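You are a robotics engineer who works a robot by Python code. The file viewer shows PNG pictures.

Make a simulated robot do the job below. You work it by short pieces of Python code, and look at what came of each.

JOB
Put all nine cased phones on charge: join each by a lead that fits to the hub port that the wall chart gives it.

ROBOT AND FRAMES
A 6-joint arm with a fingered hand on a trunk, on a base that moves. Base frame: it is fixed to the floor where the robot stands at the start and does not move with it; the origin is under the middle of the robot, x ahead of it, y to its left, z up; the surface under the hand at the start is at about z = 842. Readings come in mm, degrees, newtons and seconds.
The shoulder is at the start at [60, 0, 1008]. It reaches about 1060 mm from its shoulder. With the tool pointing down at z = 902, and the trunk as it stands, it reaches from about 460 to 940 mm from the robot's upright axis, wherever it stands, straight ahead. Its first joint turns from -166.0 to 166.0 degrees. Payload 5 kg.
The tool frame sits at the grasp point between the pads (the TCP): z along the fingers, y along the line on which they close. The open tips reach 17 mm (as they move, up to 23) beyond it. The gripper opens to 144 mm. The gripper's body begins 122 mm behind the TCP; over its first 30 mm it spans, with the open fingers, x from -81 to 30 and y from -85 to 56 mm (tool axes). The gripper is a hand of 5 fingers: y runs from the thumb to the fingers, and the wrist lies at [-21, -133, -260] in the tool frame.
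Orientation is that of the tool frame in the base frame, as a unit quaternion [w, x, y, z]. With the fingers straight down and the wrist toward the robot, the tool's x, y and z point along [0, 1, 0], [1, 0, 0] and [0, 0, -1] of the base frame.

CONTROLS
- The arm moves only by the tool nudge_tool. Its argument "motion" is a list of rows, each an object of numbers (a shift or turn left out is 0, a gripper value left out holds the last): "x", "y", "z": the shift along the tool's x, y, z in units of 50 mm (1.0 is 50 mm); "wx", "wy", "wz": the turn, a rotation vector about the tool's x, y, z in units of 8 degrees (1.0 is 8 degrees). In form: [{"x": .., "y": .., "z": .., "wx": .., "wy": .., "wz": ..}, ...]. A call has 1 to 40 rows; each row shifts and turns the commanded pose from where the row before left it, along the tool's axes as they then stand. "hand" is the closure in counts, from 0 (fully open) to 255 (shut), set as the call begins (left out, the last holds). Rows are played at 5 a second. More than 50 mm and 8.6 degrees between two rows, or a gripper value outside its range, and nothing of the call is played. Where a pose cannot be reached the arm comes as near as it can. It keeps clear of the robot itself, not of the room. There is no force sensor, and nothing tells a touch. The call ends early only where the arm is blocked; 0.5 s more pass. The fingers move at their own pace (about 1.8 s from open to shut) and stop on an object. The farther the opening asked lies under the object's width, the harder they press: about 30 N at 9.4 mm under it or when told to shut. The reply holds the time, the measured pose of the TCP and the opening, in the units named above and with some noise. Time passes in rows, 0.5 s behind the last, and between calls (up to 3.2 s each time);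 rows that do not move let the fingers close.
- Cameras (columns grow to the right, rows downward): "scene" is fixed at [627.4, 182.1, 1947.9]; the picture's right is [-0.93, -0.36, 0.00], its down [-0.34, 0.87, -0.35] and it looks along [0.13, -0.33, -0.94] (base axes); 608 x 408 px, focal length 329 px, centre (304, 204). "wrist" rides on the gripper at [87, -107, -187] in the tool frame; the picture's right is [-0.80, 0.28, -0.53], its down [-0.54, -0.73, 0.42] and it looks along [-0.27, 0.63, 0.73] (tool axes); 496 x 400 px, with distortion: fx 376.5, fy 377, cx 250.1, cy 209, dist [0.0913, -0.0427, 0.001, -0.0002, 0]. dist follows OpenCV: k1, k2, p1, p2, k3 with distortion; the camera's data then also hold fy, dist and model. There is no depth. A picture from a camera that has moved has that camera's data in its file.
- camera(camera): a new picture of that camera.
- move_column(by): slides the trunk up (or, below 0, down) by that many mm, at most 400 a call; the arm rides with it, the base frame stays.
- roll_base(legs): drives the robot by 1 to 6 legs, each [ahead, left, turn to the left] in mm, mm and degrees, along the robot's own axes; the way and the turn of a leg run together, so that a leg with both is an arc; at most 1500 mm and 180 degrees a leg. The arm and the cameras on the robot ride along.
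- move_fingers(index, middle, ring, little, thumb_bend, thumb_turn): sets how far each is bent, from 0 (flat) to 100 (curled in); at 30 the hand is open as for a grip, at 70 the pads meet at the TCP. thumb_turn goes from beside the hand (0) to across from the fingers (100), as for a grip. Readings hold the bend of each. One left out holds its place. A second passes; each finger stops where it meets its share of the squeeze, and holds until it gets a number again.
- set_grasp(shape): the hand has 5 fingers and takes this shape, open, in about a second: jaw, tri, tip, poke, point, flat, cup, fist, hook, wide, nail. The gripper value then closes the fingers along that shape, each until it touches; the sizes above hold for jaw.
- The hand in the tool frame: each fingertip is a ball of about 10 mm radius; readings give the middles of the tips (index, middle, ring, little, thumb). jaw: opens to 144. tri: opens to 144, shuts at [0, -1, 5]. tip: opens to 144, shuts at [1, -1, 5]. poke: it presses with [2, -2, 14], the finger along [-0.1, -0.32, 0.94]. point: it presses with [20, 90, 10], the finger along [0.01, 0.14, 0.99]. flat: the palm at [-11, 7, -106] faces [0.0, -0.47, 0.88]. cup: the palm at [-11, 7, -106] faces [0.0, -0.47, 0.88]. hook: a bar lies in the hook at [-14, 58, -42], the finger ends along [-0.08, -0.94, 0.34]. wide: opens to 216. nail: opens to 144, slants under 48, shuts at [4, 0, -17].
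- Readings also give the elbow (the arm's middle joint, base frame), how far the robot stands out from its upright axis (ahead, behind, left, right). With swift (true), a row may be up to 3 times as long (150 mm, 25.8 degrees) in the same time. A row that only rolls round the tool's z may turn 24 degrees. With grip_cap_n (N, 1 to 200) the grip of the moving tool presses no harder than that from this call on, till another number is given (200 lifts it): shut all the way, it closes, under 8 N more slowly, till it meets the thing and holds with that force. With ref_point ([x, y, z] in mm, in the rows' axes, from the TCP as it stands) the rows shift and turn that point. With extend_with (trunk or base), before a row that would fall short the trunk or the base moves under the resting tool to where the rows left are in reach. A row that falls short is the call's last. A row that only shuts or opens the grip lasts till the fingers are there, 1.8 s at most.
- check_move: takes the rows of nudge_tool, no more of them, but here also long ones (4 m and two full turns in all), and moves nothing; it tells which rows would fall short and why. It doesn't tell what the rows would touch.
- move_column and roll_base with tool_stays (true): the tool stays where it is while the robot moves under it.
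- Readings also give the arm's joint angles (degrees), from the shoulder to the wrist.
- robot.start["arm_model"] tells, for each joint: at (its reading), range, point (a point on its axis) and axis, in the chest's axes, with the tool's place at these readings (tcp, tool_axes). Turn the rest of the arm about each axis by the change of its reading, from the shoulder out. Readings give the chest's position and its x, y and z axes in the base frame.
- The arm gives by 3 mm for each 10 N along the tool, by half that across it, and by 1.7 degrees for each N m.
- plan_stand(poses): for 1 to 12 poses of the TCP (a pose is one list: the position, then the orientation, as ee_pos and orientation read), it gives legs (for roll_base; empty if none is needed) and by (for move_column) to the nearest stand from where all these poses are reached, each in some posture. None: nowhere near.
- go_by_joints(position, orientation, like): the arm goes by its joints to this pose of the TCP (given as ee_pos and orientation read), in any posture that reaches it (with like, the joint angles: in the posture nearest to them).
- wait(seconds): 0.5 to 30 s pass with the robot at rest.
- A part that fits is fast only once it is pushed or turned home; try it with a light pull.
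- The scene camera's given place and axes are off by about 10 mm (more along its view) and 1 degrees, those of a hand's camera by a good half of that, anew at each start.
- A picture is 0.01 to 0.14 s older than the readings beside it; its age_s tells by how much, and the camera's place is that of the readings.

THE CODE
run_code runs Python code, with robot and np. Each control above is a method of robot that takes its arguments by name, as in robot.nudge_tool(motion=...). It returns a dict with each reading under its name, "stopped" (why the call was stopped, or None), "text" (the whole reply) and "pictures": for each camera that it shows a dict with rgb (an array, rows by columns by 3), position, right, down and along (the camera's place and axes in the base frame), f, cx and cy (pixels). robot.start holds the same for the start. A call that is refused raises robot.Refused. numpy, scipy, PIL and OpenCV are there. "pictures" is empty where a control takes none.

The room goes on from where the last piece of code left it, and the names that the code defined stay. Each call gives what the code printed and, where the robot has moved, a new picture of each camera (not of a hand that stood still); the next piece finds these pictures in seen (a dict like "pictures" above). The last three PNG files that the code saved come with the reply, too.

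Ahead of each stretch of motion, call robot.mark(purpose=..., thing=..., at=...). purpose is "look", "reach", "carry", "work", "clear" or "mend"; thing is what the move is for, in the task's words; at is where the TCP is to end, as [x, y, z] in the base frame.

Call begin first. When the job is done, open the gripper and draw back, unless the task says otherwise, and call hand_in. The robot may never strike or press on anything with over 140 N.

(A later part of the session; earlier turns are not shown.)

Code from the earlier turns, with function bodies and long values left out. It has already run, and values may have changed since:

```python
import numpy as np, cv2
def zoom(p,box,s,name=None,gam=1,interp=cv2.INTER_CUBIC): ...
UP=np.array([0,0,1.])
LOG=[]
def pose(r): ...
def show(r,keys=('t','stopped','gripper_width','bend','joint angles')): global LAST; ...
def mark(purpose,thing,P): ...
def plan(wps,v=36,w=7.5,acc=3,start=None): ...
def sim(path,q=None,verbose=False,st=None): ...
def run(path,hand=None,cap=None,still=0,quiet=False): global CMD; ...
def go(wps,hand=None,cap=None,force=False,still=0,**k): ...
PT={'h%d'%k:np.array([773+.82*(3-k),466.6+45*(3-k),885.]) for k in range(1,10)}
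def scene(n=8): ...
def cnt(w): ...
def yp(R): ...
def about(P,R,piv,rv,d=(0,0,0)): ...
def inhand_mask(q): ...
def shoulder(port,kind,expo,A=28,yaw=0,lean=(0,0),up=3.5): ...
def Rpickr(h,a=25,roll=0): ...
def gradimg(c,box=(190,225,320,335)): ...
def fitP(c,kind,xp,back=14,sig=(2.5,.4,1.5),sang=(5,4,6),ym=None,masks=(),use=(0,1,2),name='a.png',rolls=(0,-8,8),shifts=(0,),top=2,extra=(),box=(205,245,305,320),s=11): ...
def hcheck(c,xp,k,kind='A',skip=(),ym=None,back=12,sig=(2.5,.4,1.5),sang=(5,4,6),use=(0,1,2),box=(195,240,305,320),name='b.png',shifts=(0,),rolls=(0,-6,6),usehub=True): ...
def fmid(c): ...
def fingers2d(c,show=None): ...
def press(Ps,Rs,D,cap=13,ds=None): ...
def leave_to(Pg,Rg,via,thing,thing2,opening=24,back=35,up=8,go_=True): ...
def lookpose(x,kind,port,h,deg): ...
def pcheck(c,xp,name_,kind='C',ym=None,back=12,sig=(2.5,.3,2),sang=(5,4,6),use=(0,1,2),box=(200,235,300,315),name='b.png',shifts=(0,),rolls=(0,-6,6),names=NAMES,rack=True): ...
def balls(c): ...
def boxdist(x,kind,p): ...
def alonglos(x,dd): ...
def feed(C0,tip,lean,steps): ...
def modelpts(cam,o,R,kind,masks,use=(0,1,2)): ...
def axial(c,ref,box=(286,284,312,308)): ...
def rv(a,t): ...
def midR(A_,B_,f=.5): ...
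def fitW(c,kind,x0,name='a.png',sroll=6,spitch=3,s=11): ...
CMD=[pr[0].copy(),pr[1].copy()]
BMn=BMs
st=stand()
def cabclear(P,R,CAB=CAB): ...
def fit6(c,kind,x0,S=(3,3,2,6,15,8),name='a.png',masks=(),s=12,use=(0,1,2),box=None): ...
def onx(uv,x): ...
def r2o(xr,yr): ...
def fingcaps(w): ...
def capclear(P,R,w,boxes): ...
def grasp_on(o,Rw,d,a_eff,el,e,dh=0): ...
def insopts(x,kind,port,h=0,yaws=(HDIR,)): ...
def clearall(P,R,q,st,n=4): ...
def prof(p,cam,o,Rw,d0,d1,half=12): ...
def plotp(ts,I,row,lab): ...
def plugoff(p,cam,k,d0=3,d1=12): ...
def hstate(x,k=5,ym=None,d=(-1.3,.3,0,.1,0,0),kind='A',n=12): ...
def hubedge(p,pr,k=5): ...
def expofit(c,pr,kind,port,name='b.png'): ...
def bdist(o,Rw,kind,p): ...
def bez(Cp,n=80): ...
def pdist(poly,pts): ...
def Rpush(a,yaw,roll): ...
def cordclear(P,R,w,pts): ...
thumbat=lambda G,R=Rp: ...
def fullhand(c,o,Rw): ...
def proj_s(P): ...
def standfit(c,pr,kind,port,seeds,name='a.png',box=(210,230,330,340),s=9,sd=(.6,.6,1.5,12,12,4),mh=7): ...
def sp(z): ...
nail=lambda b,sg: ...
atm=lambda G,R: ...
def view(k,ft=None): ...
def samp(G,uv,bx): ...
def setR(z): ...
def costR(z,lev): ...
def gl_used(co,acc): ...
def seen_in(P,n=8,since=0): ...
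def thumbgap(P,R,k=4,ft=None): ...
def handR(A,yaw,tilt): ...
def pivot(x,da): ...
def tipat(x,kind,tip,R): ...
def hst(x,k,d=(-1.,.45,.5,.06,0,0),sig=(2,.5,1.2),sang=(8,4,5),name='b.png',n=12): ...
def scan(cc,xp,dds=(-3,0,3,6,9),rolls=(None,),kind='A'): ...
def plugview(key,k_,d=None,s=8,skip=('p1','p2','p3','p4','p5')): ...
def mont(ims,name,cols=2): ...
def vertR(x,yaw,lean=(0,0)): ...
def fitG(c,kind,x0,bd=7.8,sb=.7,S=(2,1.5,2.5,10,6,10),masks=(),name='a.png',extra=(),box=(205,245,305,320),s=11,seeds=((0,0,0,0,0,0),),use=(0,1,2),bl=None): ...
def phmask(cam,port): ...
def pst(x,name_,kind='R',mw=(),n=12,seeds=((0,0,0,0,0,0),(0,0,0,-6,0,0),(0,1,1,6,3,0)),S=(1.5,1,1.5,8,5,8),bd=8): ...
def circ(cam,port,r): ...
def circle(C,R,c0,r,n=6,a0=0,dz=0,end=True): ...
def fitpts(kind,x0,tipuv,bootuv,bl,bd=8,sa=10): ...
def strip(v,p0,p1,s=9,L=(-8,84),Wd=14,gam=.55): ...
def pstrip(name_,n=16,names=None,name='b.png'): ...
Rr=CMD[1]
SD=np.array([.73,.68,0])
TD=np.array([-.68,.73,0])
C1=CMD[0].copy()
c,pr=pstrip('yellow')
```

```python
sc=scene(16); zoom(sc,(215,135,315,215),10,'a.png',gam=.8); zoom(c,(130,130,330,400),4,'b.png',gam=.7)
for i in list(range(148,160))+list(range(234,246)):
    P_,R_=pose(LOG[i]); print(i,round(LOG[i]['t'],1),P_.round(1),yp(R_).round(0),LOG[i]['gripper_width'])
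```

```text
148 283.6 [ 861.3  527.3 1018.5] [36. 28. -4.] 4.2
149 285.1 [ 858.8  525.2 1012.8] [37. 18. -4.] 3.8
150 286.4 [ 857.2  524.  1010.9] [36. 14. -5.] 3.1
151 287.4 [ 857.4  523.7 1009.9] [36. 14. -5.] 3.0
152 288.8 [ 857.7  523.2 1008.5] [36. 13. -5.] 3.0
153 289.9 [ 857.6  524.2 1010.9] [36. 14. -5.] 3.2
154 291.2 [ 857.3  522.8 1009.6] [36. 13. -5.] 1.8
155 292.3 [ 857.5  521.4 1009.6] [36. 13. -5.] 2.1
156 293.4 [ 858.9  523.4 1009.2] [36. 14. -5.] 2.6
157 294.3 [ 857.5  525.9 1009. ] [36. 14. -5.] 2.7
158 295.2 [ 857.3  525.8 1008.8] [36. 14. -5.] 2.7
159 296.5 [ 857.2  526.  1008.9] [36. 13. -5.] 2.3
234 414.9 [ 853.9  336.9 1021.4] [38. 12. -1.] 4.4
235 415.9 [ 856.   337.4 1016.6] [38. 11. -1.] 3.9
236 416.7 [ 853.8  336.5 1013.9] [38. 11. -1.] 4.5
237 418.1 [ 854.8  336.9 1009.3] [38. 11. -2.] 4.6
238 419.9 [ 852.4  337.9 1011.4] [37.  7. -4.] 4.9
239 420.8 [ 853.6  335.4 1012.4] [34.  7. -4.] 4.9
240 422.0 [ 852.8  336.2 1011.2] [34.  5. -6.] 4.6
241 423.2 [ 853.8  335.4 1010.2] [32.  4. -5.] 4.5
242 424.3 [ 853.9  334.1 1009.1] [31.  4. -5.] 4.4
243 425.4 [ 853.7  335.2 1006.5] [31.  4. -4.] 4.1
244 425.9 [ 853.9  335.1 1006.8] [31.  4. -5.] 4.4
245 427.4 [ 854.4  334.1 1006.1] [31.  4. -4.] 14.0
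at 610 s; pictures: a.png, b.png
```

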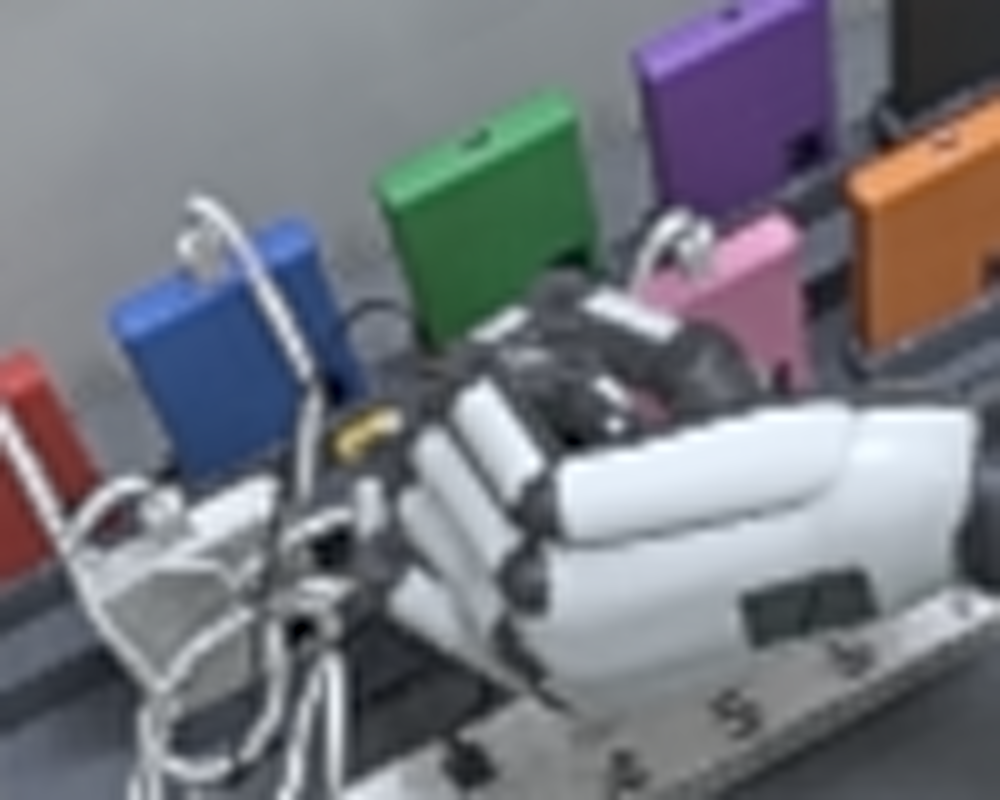

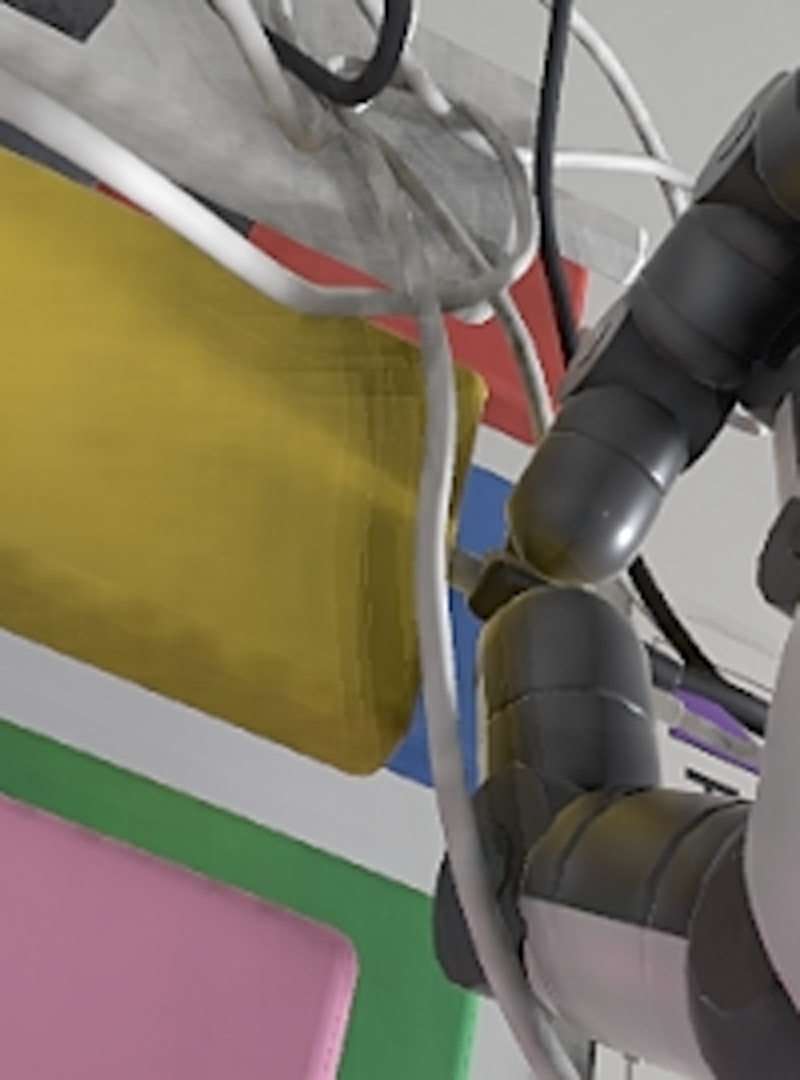

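```python
run([(CMD[0]+UP*2,Rr),(CMD[0]+UP*3.6,Rr)])
run([tuple(CMD)],hand=cnt(18))
Ps,Rs=shoulder(PT['yellow'],'R',5.1,A=10,yaw=10,up=4.5); Ps=Ps+[.6,1.2,0]; print(Ps-CMD[0])
Pm=CMD[0]+UP*(Ps[2]-CMD[0][2])*.75+np.r_[(Ps-CMD[0])[:2]*.25,0]
go([(Pm,midR(Rr,Rs)),(Ps,Rs)],v=9,acc=2)
c,pr=pstrip('yellow'); print((pr[0]-CMD[0]).round(1)); zoom(c,(170,200,320,350),6,'a.png',gam=.7)
```

```text
TCP [ 855.3  427.1 1009.2] t=610.0 stopped=None gripper_width=0.2 bend=[74.0, 100.0, 100.0, 100.0, 55.0, 100.0] joint angles=[53.6, 39.9, 0.0, 107.0, -49.4, -85.1, -25.3]
   meas-cmd [-0.   1.1  1.2] [0.19 0.14 0.2 ]
TCP [ 855.1  427.  1009. ] t=611.3 stopped=None gripper_width=20.0 bend=[72.0, 93.0, 95.0, 97.0, 49.0, 100.0] joint angles=[53.6, 39.9, 0.0, 107.0, -49.4, -85.2, -25.3]
   meas-cmd [-0.2  0.9  1. ] [0.26 0.17 0.12]
[11.02  3.23 18.17]
  sim: rows 4 err 0.0 jump 3 margin 37 q5 78..84 clear 23 ('knuckle', 'front') q [ 51.  36.   0. 110. -45. -78. -30.]
TCP [ 867.2  429.5 1024.2] t=612.5 stopped=None gripper_width=19.1 bend=[72.0, 93.0, 95.0, 96.0, 51.0, 100.0] joint angles=[50.9, 36.1, 0.0, 109.9, -45.5, -78.2, -30.2]
   meas-cmd [ 0.8  0.2 -1.9] [-0.03  0.24 -0.02]
W286 pose-cmd [ 1.3 -0.3 -1.6] [-0.01  0.24 -0.03] fk-cmd [ 1.6  0.5 -0.1]
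  rack pose [-1.62 -1.23  0.02  0.14  0.09  0.01] +- [0.27 0.16 0.09] [('green', 54, 0.07), ('yellow', 119, 0.23), ('pink', 75, 0.12), ('blue', 21, 0.21)]
px/mm 1.8577252884623243
[-0.3 -1.5 -1.6]
at 613 s; pictures: scene, wrist, b.png, a.png
```

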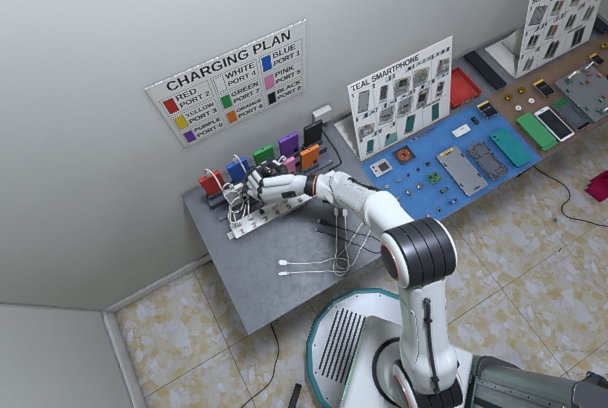

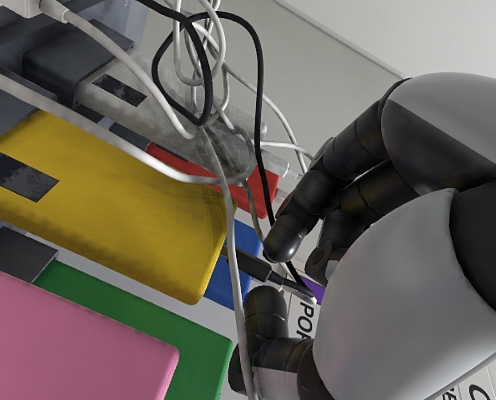

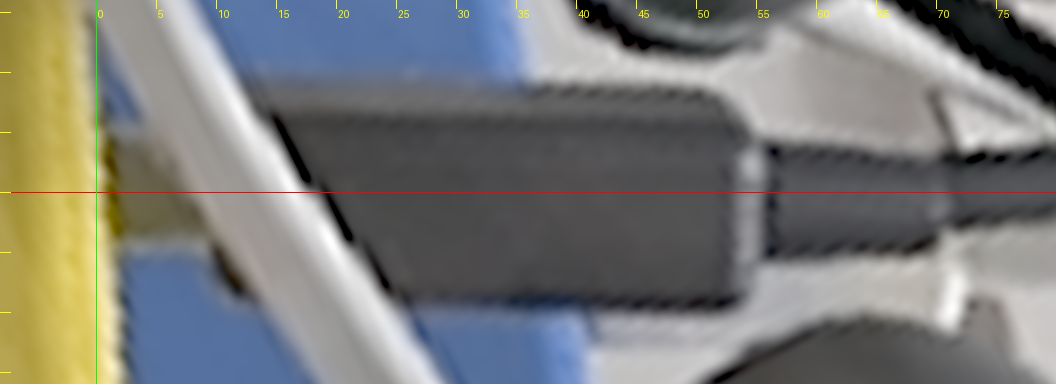

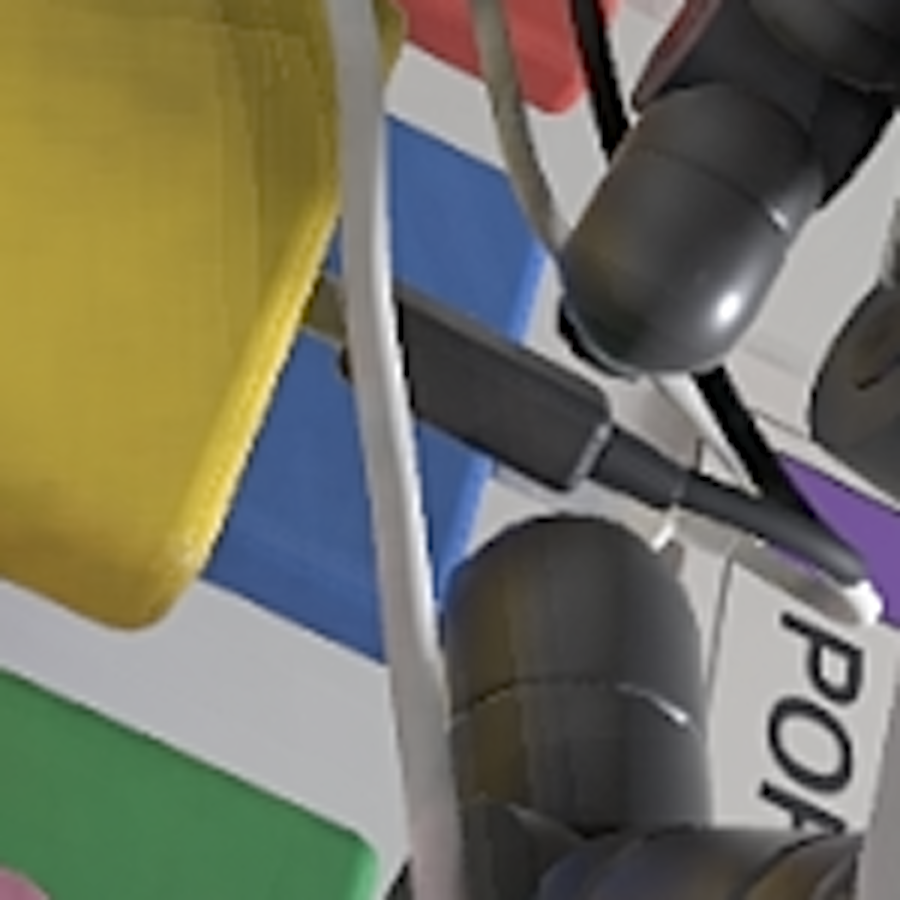

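```python
Ps=CMD[0]+[0,0,1.]; Rs=CMD[1]
mark('work','round plug into the yellow phone',Ps-UP*6)
press(Ps,Rs,11,cap=14,ds=((2.5,0,0),(5.5,0,0),(8,.3,.5),(9.8,0,-.4),(11,0,0)))
c,pr=pstrip('yellow'); print((pr[0]-CMD[0]).round(1),np.round(LAST['fingertips'],1)[[0,4]]); zoom(c,(170,200,320,350),6,'a.png',gam=.7)
```

```text
TCP [ 865.8  428.4 1026.2] t=613.2 stopped=None gripper_width=7.8 bend=[74.0, 93.0, 95.0, 96.0, 54.0, 100.0] joint angles=[51.0, 36.0, 0.0, 109.9, -45.6, -78.2, -30.1]
   meas-cmd [-0.5 -0.9 -0.9] [ 0.01  0.16 -0.01]
TCP [ 868.1  428.7 1017.5] t=614.9 stopped=None gripper_width=0.1 bend=[76.0, 100.0, 100.0, 100.0, 56.0, 100.0] joint angles=[51.0, 37.1, 0.0, 109.5, -45.2, -78.5, -30.7]
   meas-cmd [ 1.7 -0.6  1.4] [-0.03  0.05  0.1 ]
W287 pose-cmd [ 2.8 -1.7  0.9] [0.   0.13 0.06] fk-cmd [ 2.8 -0.8  2.9]
  rack pose [-1.73 -0.05  0.9   0.1   0.07  0.01] +- [0.27 0.17 0.1 ] [('green', 42, 0.04), ('yellow', 113, 0.23), ('pink', 78, 0.08), ('blue', 12, 0.15)]
px/mm 1.8497310924076535
[ 1.1 -1.8  1.8] [[  4.8   6.  -17.4]
 [  2.7 -10.3 -18.1]]
at 615 s; pictures: scene, wrist, b.png, a.png
```

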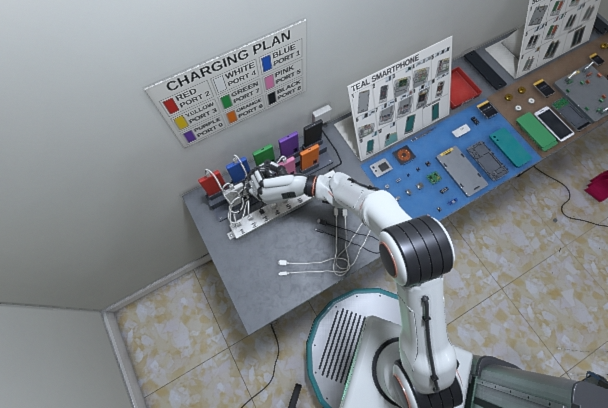

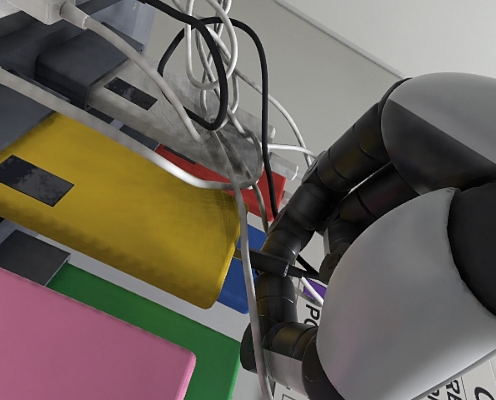

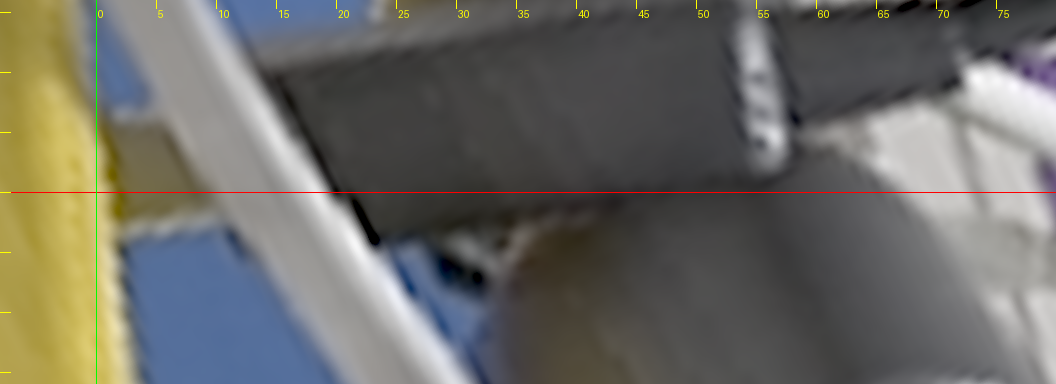

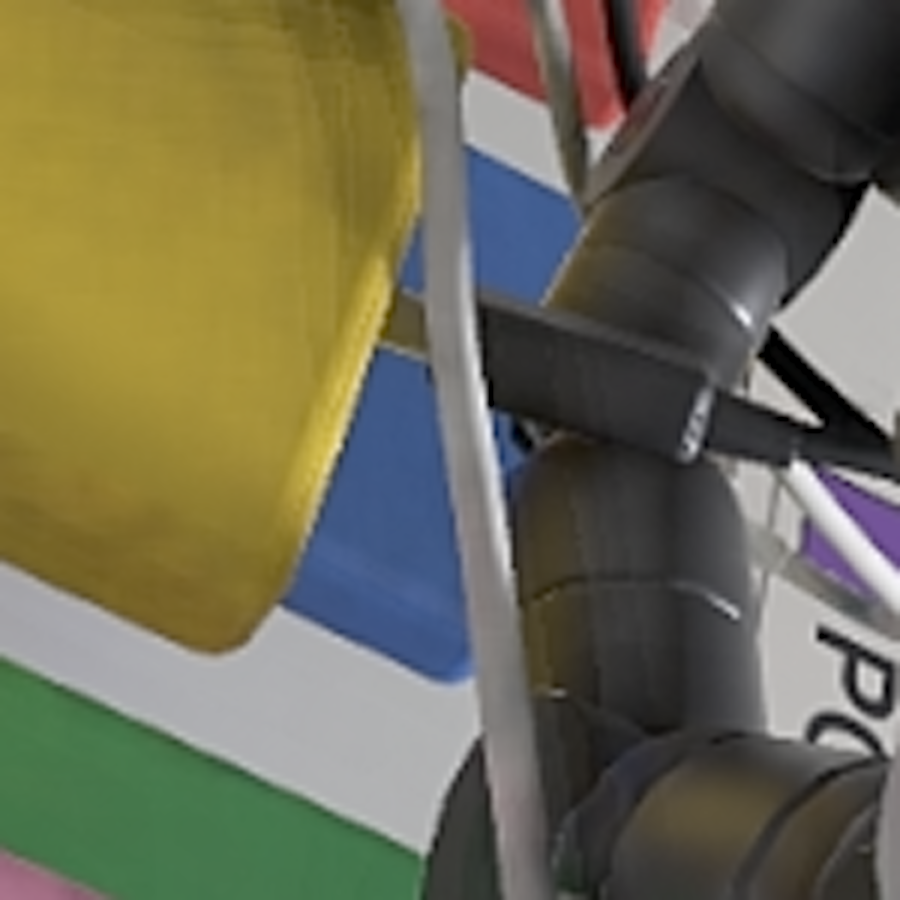

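```python
mark('mend','round plug in the yellow phone (tips slid off)',CMD[0])
run([(CMD[0]+[-1,0,0],Rs)],hand=cnt(20))
c,pr=pstrip('yellow'); print((pr[0]-CMD[0]).round(1),np.round(LAST['fingertips'],1)[[0,4]]); zoom(c,(170,200,320,350),6,'a.png',gam=.7)
print((pr[0]+np.array(LAST['fingertips'])[[0,4]]@pr[1].T-PT['yellow']).round(1))
```

```text
TCP [ 864.6  428.7 1014.6] t=615.6 stopped=None gripper_width=14.6 bend=[73.0, 96.0, 97.0, 97.0, 48.0, 100.0] joint angles=[51.0, 37.1, 0.0, 110.0, -45.0, -78.8, -31.1]
   meas-cmd [-0.8 -0.6 -1.5] [0.01 0.41 0.25]
W288 pose-cmd [-0.4 -0.6 -1.2] [0.04 0.33 0.22] fk-cmd [0.7 0.2 0.6]
  rack pose [ 0.18 -0.05  0.13  0.06  0.02 -0.04] +- [0.26 0.15 0.1 ] [('green', 40, 0.07), ('yellow', 112, 0.45), ('pink', 73, 0.11), ('blue', 9, 0.13)]
px/mm 1.839569513020238
[-0.2 -0.6 -1.1] [[  4.   19.5 -16.3]
 [  2.6 -20.5 -17.4]]
[[ -3.5  21.4  21.5]
 [  2.1 -18.2  23. ]]
at 616 s; pictures: scene, wrist, b.png, a.png
```

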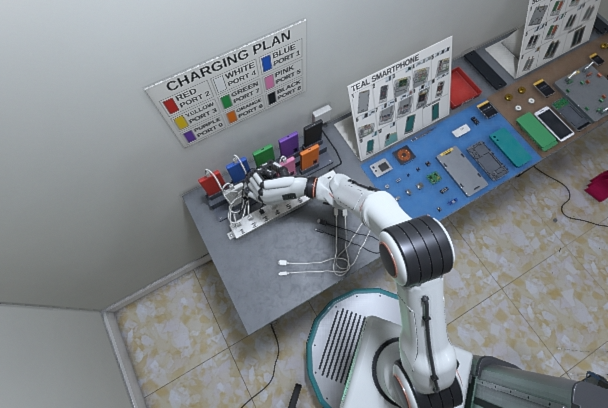

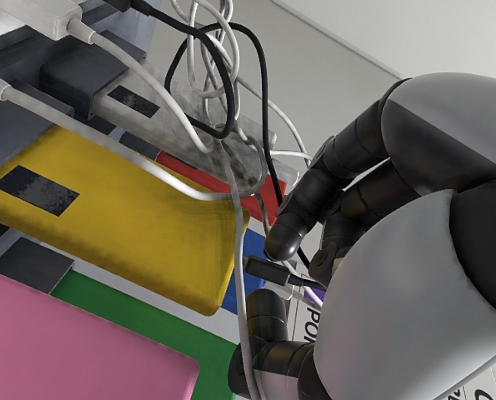

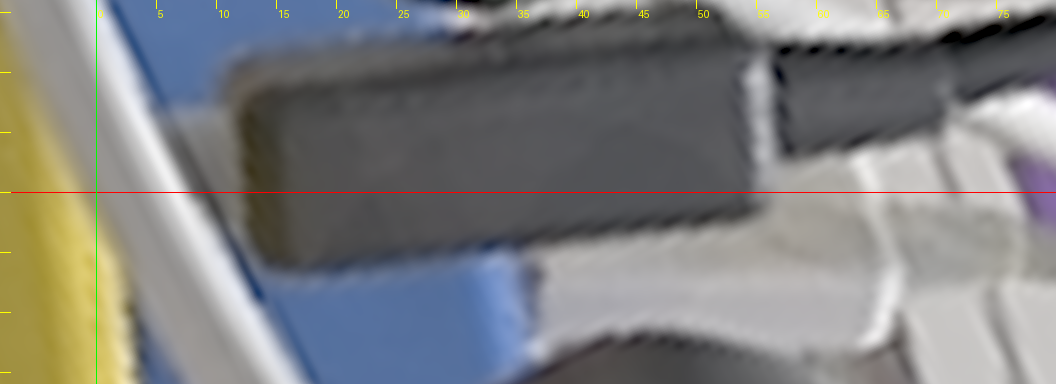

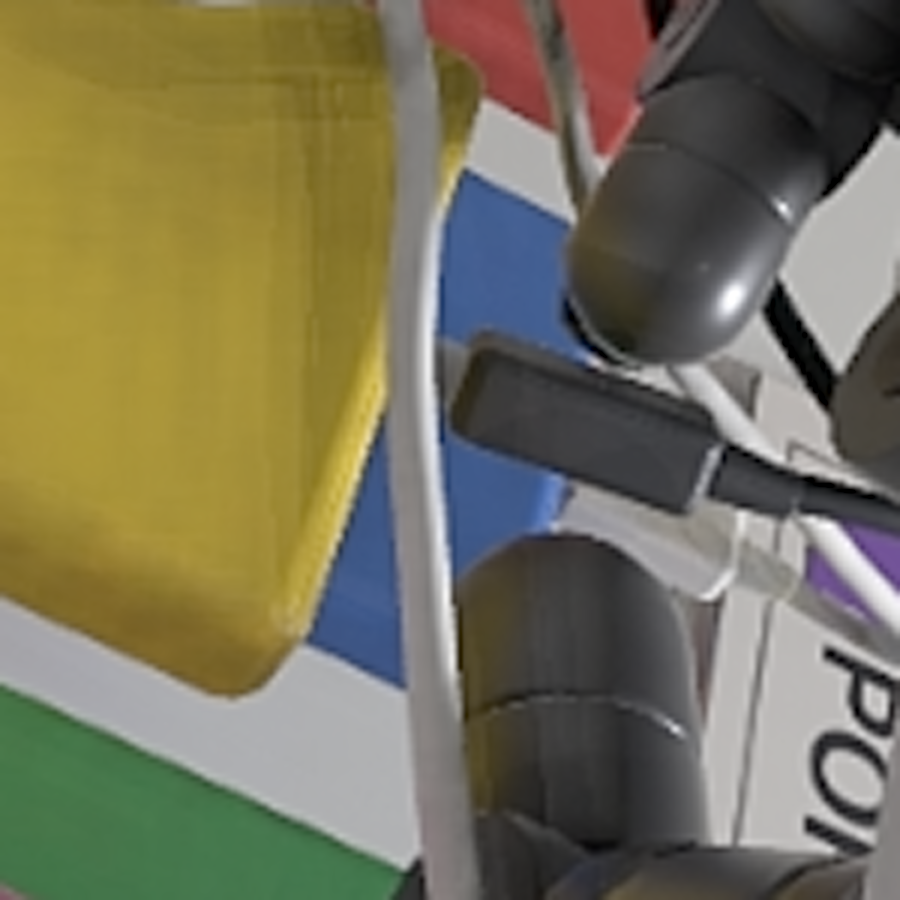

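```python
cA,prA=c,pr
Rg=handR(7,37,0); G=PT['yellow']+[-2.5,1.,21]; Pg=G-Rg@BMn+[.3,.8,0]
path=plan([(Pg,Rg)],w=6.5,acc=2); ok,q=sim(path); print(clearall(Pg-UP*8,Rg,q,st),thumbgap); assert ok
run(path)
c,pr=pstrip('yellow'); print((pr[0]-CMD[0]).round(1)); zoom(c,(170,200,320,350),6,'a.png',gam=.7)
print((pr[0]+np.array(LAST['fingertips'])[[0,4]]@pr[1].T-PT['yellow']).round(1))
```

```text
sim: rows 6 err 0.0 jump 6 margin 39 q5 81..105 clear 7 ('thumb', 'front') q [  56.   51.    0.   85.  -62. -105.   -9.]
[(1, ('thumb', 'front'), [820.0, 340.0, 1018.0]), (24, ('palm', 'front'), [768.0, 358.0, 1046.0]), (30, ('knuckle', 'front'), [791.0, 455.0, 1008.0]), (42, ('cam', 'front'), [769.0, 230.0, 938.0])] <function thumbgap at 0x7ff32d133420>
TCP [ 859.5  437.5 1013.2] t=618.0 stopped=None gripper_width=19.7 bend=[72.0, 93.0, 95.0, 96.0, 50.0, 100.0] joint angles=[56.2, 51.1, 0.0, 85.6, -61.5, -104.2, -9.4]
   meas-cmd [-0.2  0.5 -1.9] [ 0.07  0.33 -0.26]
W289 pose-cmd [ 0.6  0.3 -1.6] [ 0.1   0.32 -0.32] fk-cmd [ 0.4  1.6 -0.5]
  rack pose [-0.39 -0.55  0.06  0.03  0.06  0.15] +- [0.22 0.49 0.2 ] [('yellow', 105, 0.19), ('pink', 70, 0.11)]
px/mm 1.823996855155214
[ 0.2 -0.2 -1.5]
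[[-13.7  20.   18.7]
 [  8.8 -13.9  20.5]]
at 618 s; pictures: scene, wrist, b.png, a.png
```

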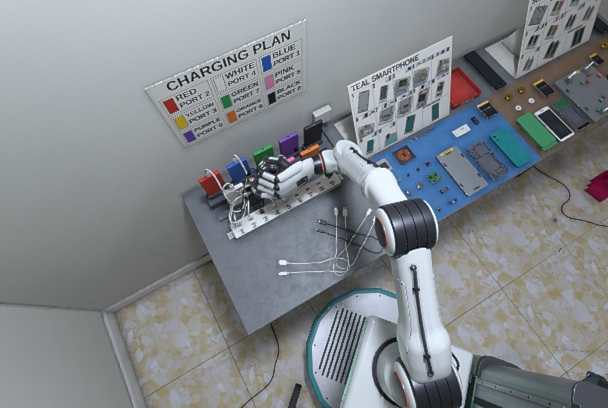

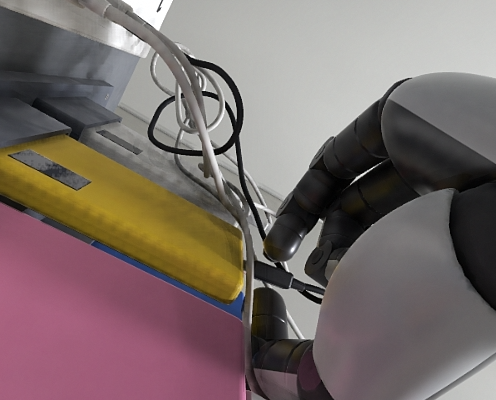

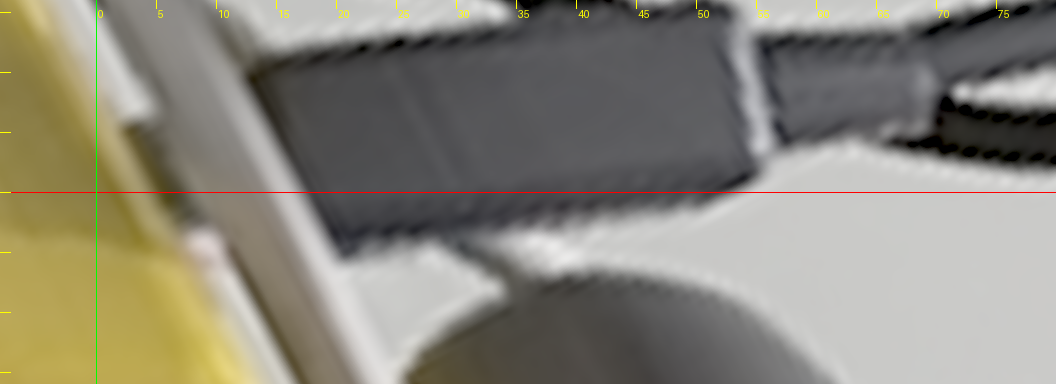

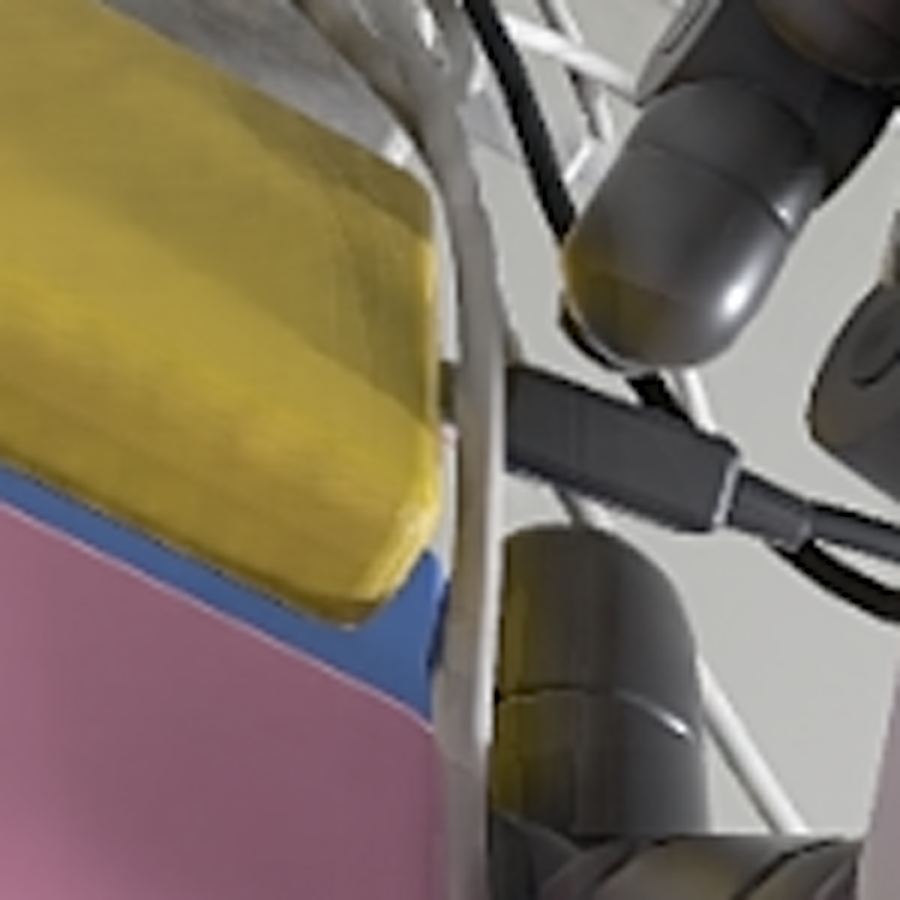

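```python
Pg2=CMD[0]+[-1.7,-1.2,.8]
run([(Pg2,Rg),(Pg2,Rg)]); run([(Pg2,Rg)],hand=255,cap=14,still=2)
c,pr=pstrip('yellow'); print((pr[0]-CMD[0]).round(1)); zoom(c,(170,200,320,350),6,'a.png',gam=.7)
print((pr[0]+np.array(LAST['fingertips'])[[0,4]]@pr[1].T-PT['yellow']).round(1))
sc=scene(16); zoom(sc,(225,130,325,210),10,'c.png',gam=.8)
```

```text
TCP [ 857.6  434.4 1012.9] t=618.6 stopped=None gripper_width=19.7 bend=[72.0, 93.0, 95.0, 96.0, 50.0, 100.0] joint angles=[56.5, 50.9, 0.0, 85.8, -61.5, -104.5, -9.3]
   meas-cmd [-0.4 -1.4 -3. ] [ 0.01  0.28 -0.17]
TCP [ 858.2  434.5 1012.8] t=620.5 stopped=None gripper_width=5.1 bend=[74.0, 100.0, 100.0, 100.0, 54.0, 100.0] joint angles=[56.5, 51.0, 0.0, 85.6, -61.5, -104.6, -9.2]
   meas-cmd [ 0.2 -1.3 -3.1] [ 0.01  0.28 -0.17]
W290 pose-cmd [ 0.3 -1.6 -2.6] [ 0.02  0.3  -0.2 ] fk-cmd [ 1.2 -0.2  0.2]
  rack pose [0.24 0.16 0.65 0.06 0.09 0.1 ] +- [0.24 0.52 0.21] [('yellow', 102, 0.33), ('pink', 69, 0.13)]
px/mm 1.8025365488207459
[ 0.6 -1.4 -2. ]
[[-10.1   9.4  18.3]
 [  2.2 -11.8  20.6]]
at 621 s; pictures: scene, wrist, b.png, a.png, c.png
```

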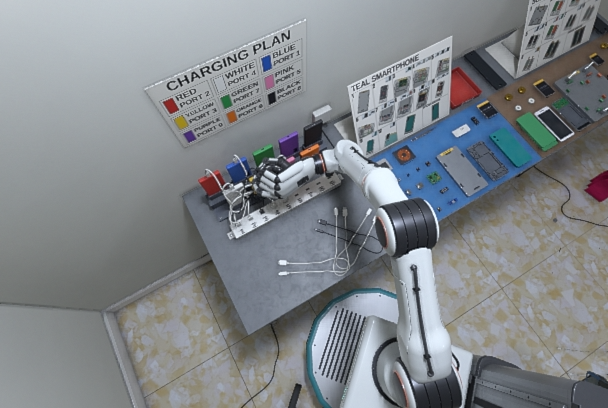

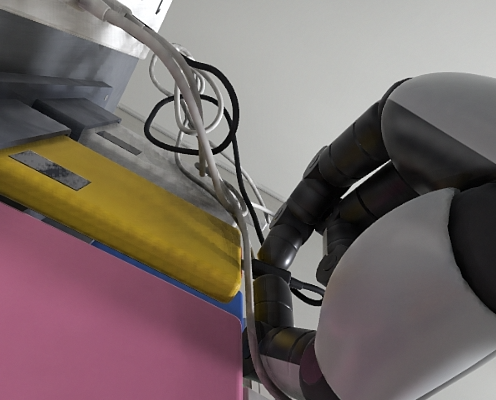

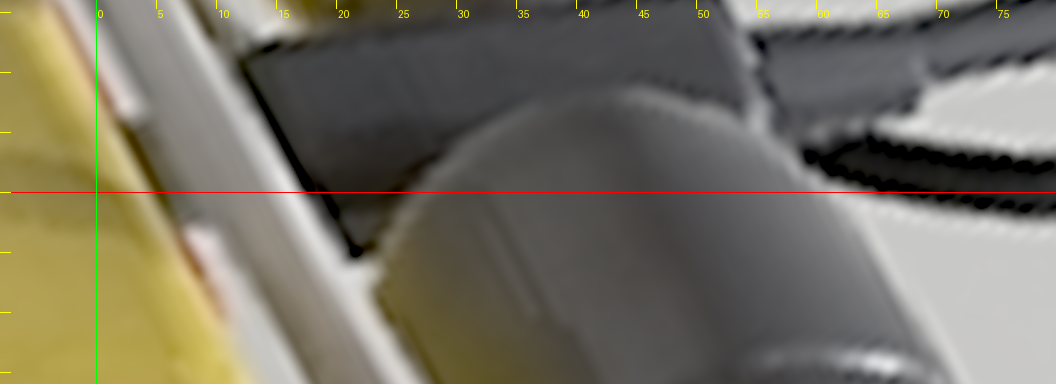

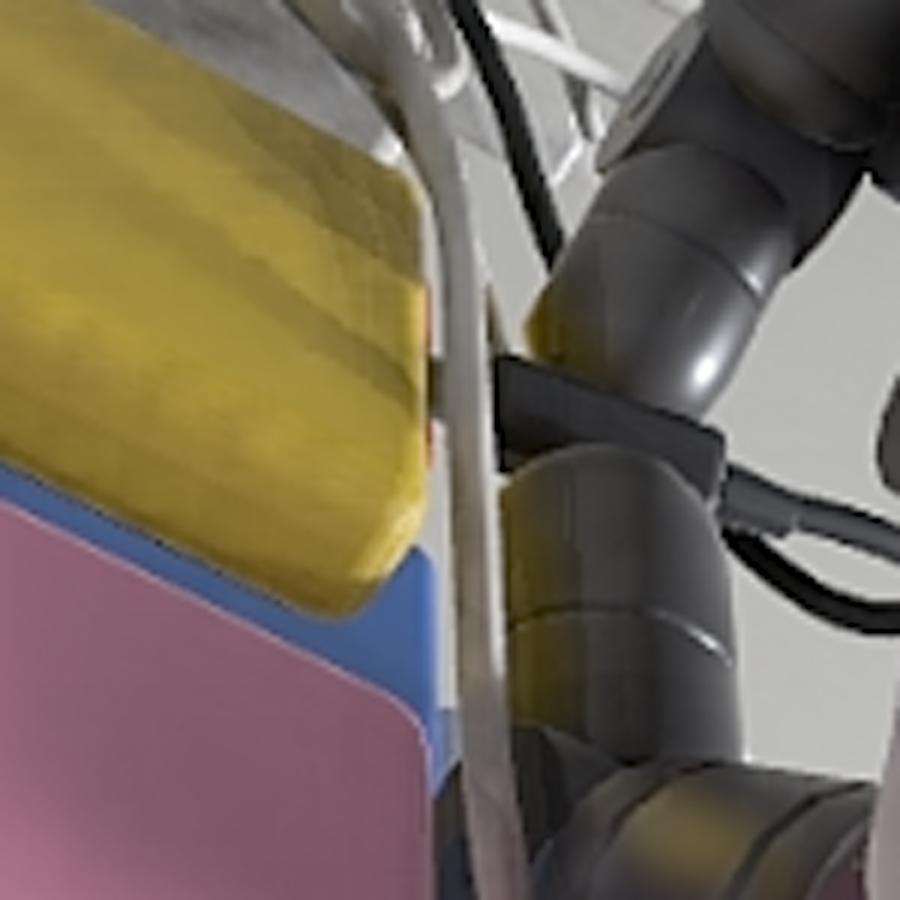

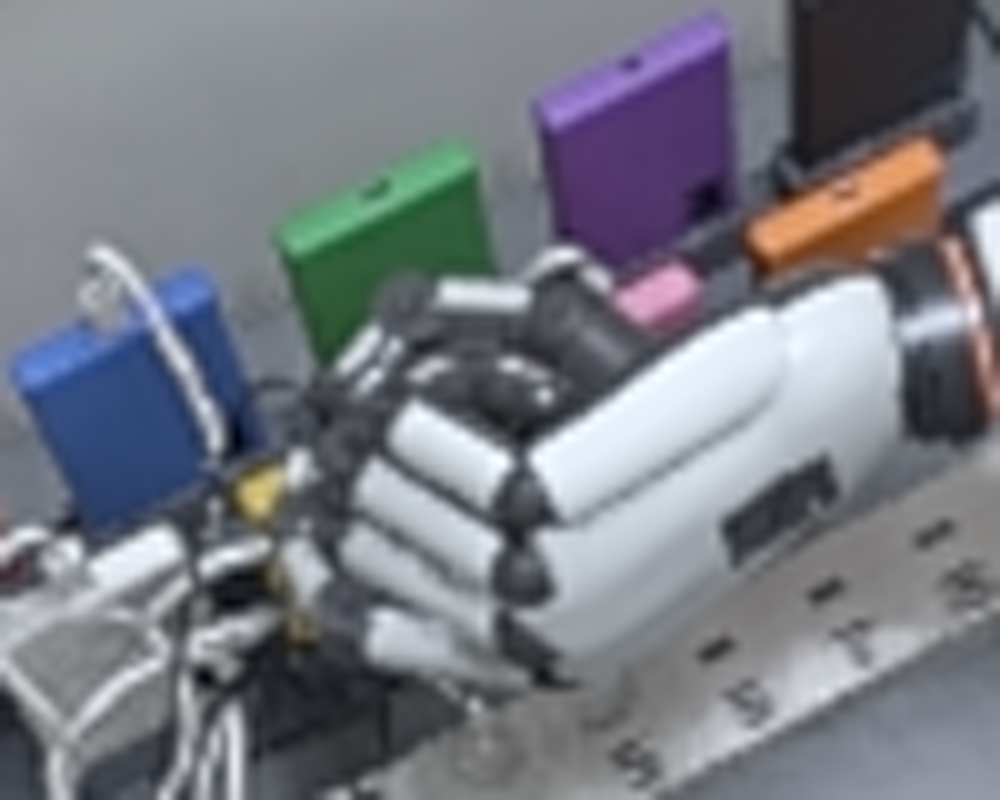

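```python
C0=(CMD[0].copy(),CMD[1].copy()); piv=PT['yellow']+[-3.9,-1.0,19.4]+(CMD[0]-pr[0])
mark('work','round plug into the yellow phone',C0[0]+[4,-3,-6])
run([about(*C0,piv,[0,0,yw],d=d) for yw,d in ((-4,[1.5,.4,0]),(-8,[3.2,.9,-1.5]),(-11,[3.6,1.0,-4]),(-13,[3.6,1.0,-6.5]),(-14,[3.4,1.2,-9]),(-14,[3.4,1.,-11]))],cap=15,still=1)
c,pr=pstrip('yellow'); print((pr[0]-CMD[0]).round(1)); zoom(c,(170,200,320,350),6,'a.png',gam=.7)
print((pr[0]+np.array(LAST['fingertips'])[[0,4]]@pr[1].T-PT['yellow']).round(1))
```

```text
TCP [ 863.2  434.  1008.5] t=622.1 stopped=None gripper_width=2.8 bend=[75.0, 100.0, 100.0, 100.0, 54.0, 100.0] joint angles=[54.6, 44.8, 0.0, 99.2, -54.1, -91.4, -22.9]
   meas-cmd [-0.6  0.8  3.6] [-0.08  0.1  -0.02]
W291 pose-cmd [-0.1  0.2  3.6] [-0.13  0.16 -0.03] fk-cmd [ 1.3 -0.3  3.9]
  rack pose [ 0.79 -0.39 -0.37  0.09  0.05  0.07] +- [0.42 0.4  0.22] [('green', 3, 0.32), ('yellow', 64, 0.16), ('pink', 71, 0.09), ('blue', 33, 0.07)]
px/mm 1.8132501299917831
[ 0.7 -0.2  3.2]
[[-2.2 13.1 12.2]
 [ 2.3 -9.2 17.1]]
at 622 s; pictures: scene, wrist, b.png, a.png
```

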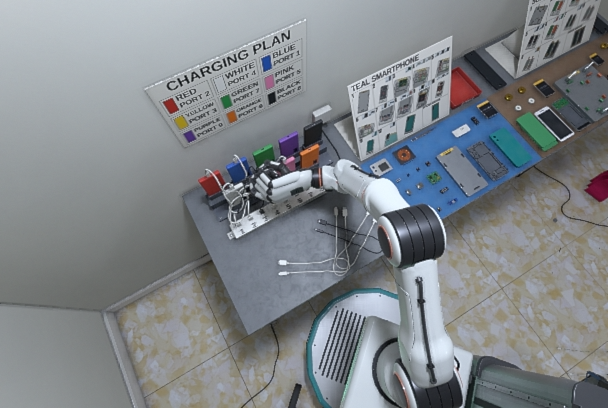

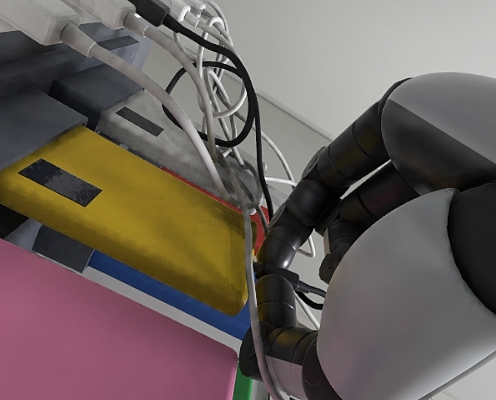

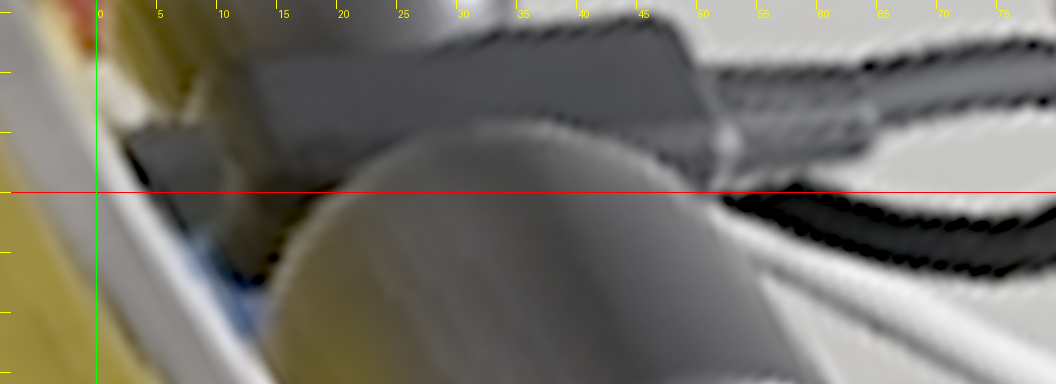

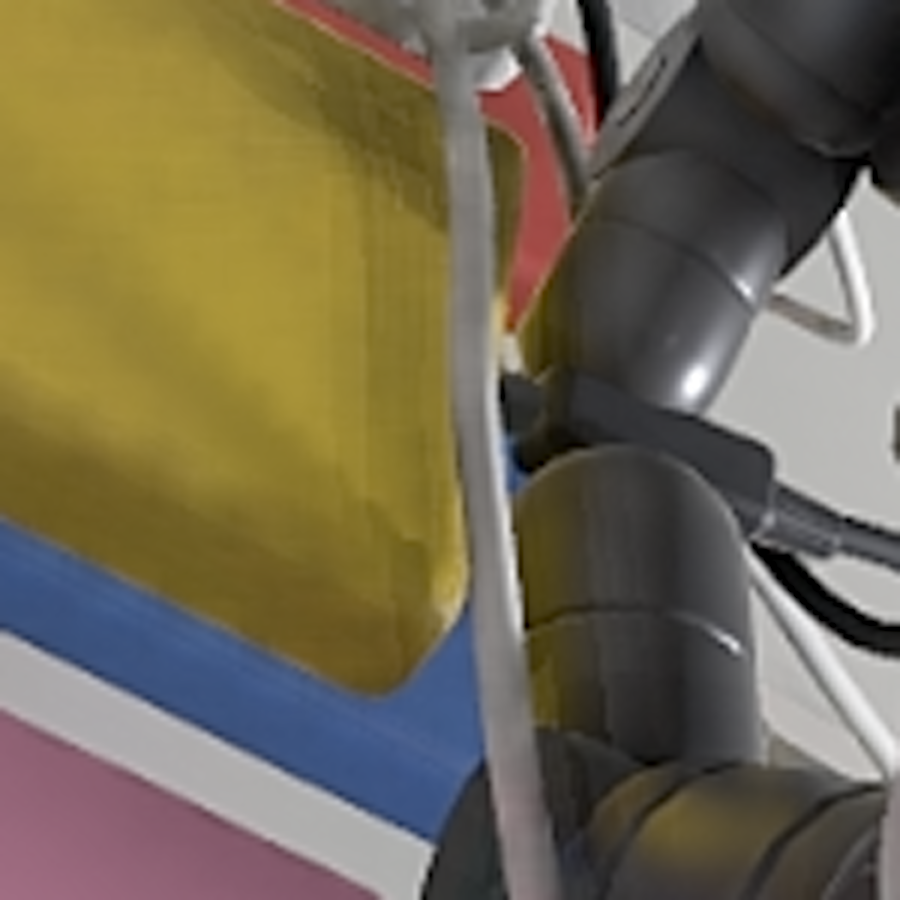

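```python
C0=(CMD[0].copy(),CMD[1].copy()); piv=PT['yellow']+[0,2,14.6]+(CMD[0]-pr[0]); zt=C0[1][:,2]*[1,1,0]; zt/=np.linalg.norm(zt)
print(about(*C0,piv,zt*4)[1][:,1])
run([about(*C0,piv,zt*a_,d=d) for a_,d in ((1.5,[1.,-1.2,1.]),(3,[2.,-2.5,.5]),(4,[1.2,-2.6,-.5]),(4,[1.8,-2.0,-1.]))],still=1)
c,pr=pstrip('yellow'); print((pr[0]-CMD[0]).round(1)); zoom(c,(170,200,320,350),6,'a.png',gam=.7)
print((pr[0]+np.array(LAST['fingertips'])[[0,4]]@pr[1].T-PT['yellow']).round(1))
```

```text
[-0.37  0.92  0.07]
TCP [ 865.2  431.3 1006.8] t=623.2 stopped=None gripper_width=2.8 bend=[74.0, 100.0, 100.0, 100.0, 54.0, 100.0] joint angles=[54.9, 46.5, 0.0, 98.1, -51.6, -94.5, -19.2]
   meas-cmd [-0.5  0.2  2.8] [-0.04  0.22 -0.1 ]
W292 pose-cmd [-0.7  0.8  3.2] [-0.05  0.16 -0.1 ] fk-cmd [0.9 1.  3.3]
  rack pose [ 0.85 -0.29  0.14  0.08  0.07  0.01] +- [0.23 0.22 0.28] [('yellow', 100, 0.14), ('pink', 65, 0.09), ('blue', 32, 0.05)]
px/mm 1.7797118248759174
[0.2 0.5 3.3]
[[ -1.   12.   12.1]
 [  3.6 -10.6  15.4]]
at 623 s; pictures: scene, wrist, b.png, a.png
```

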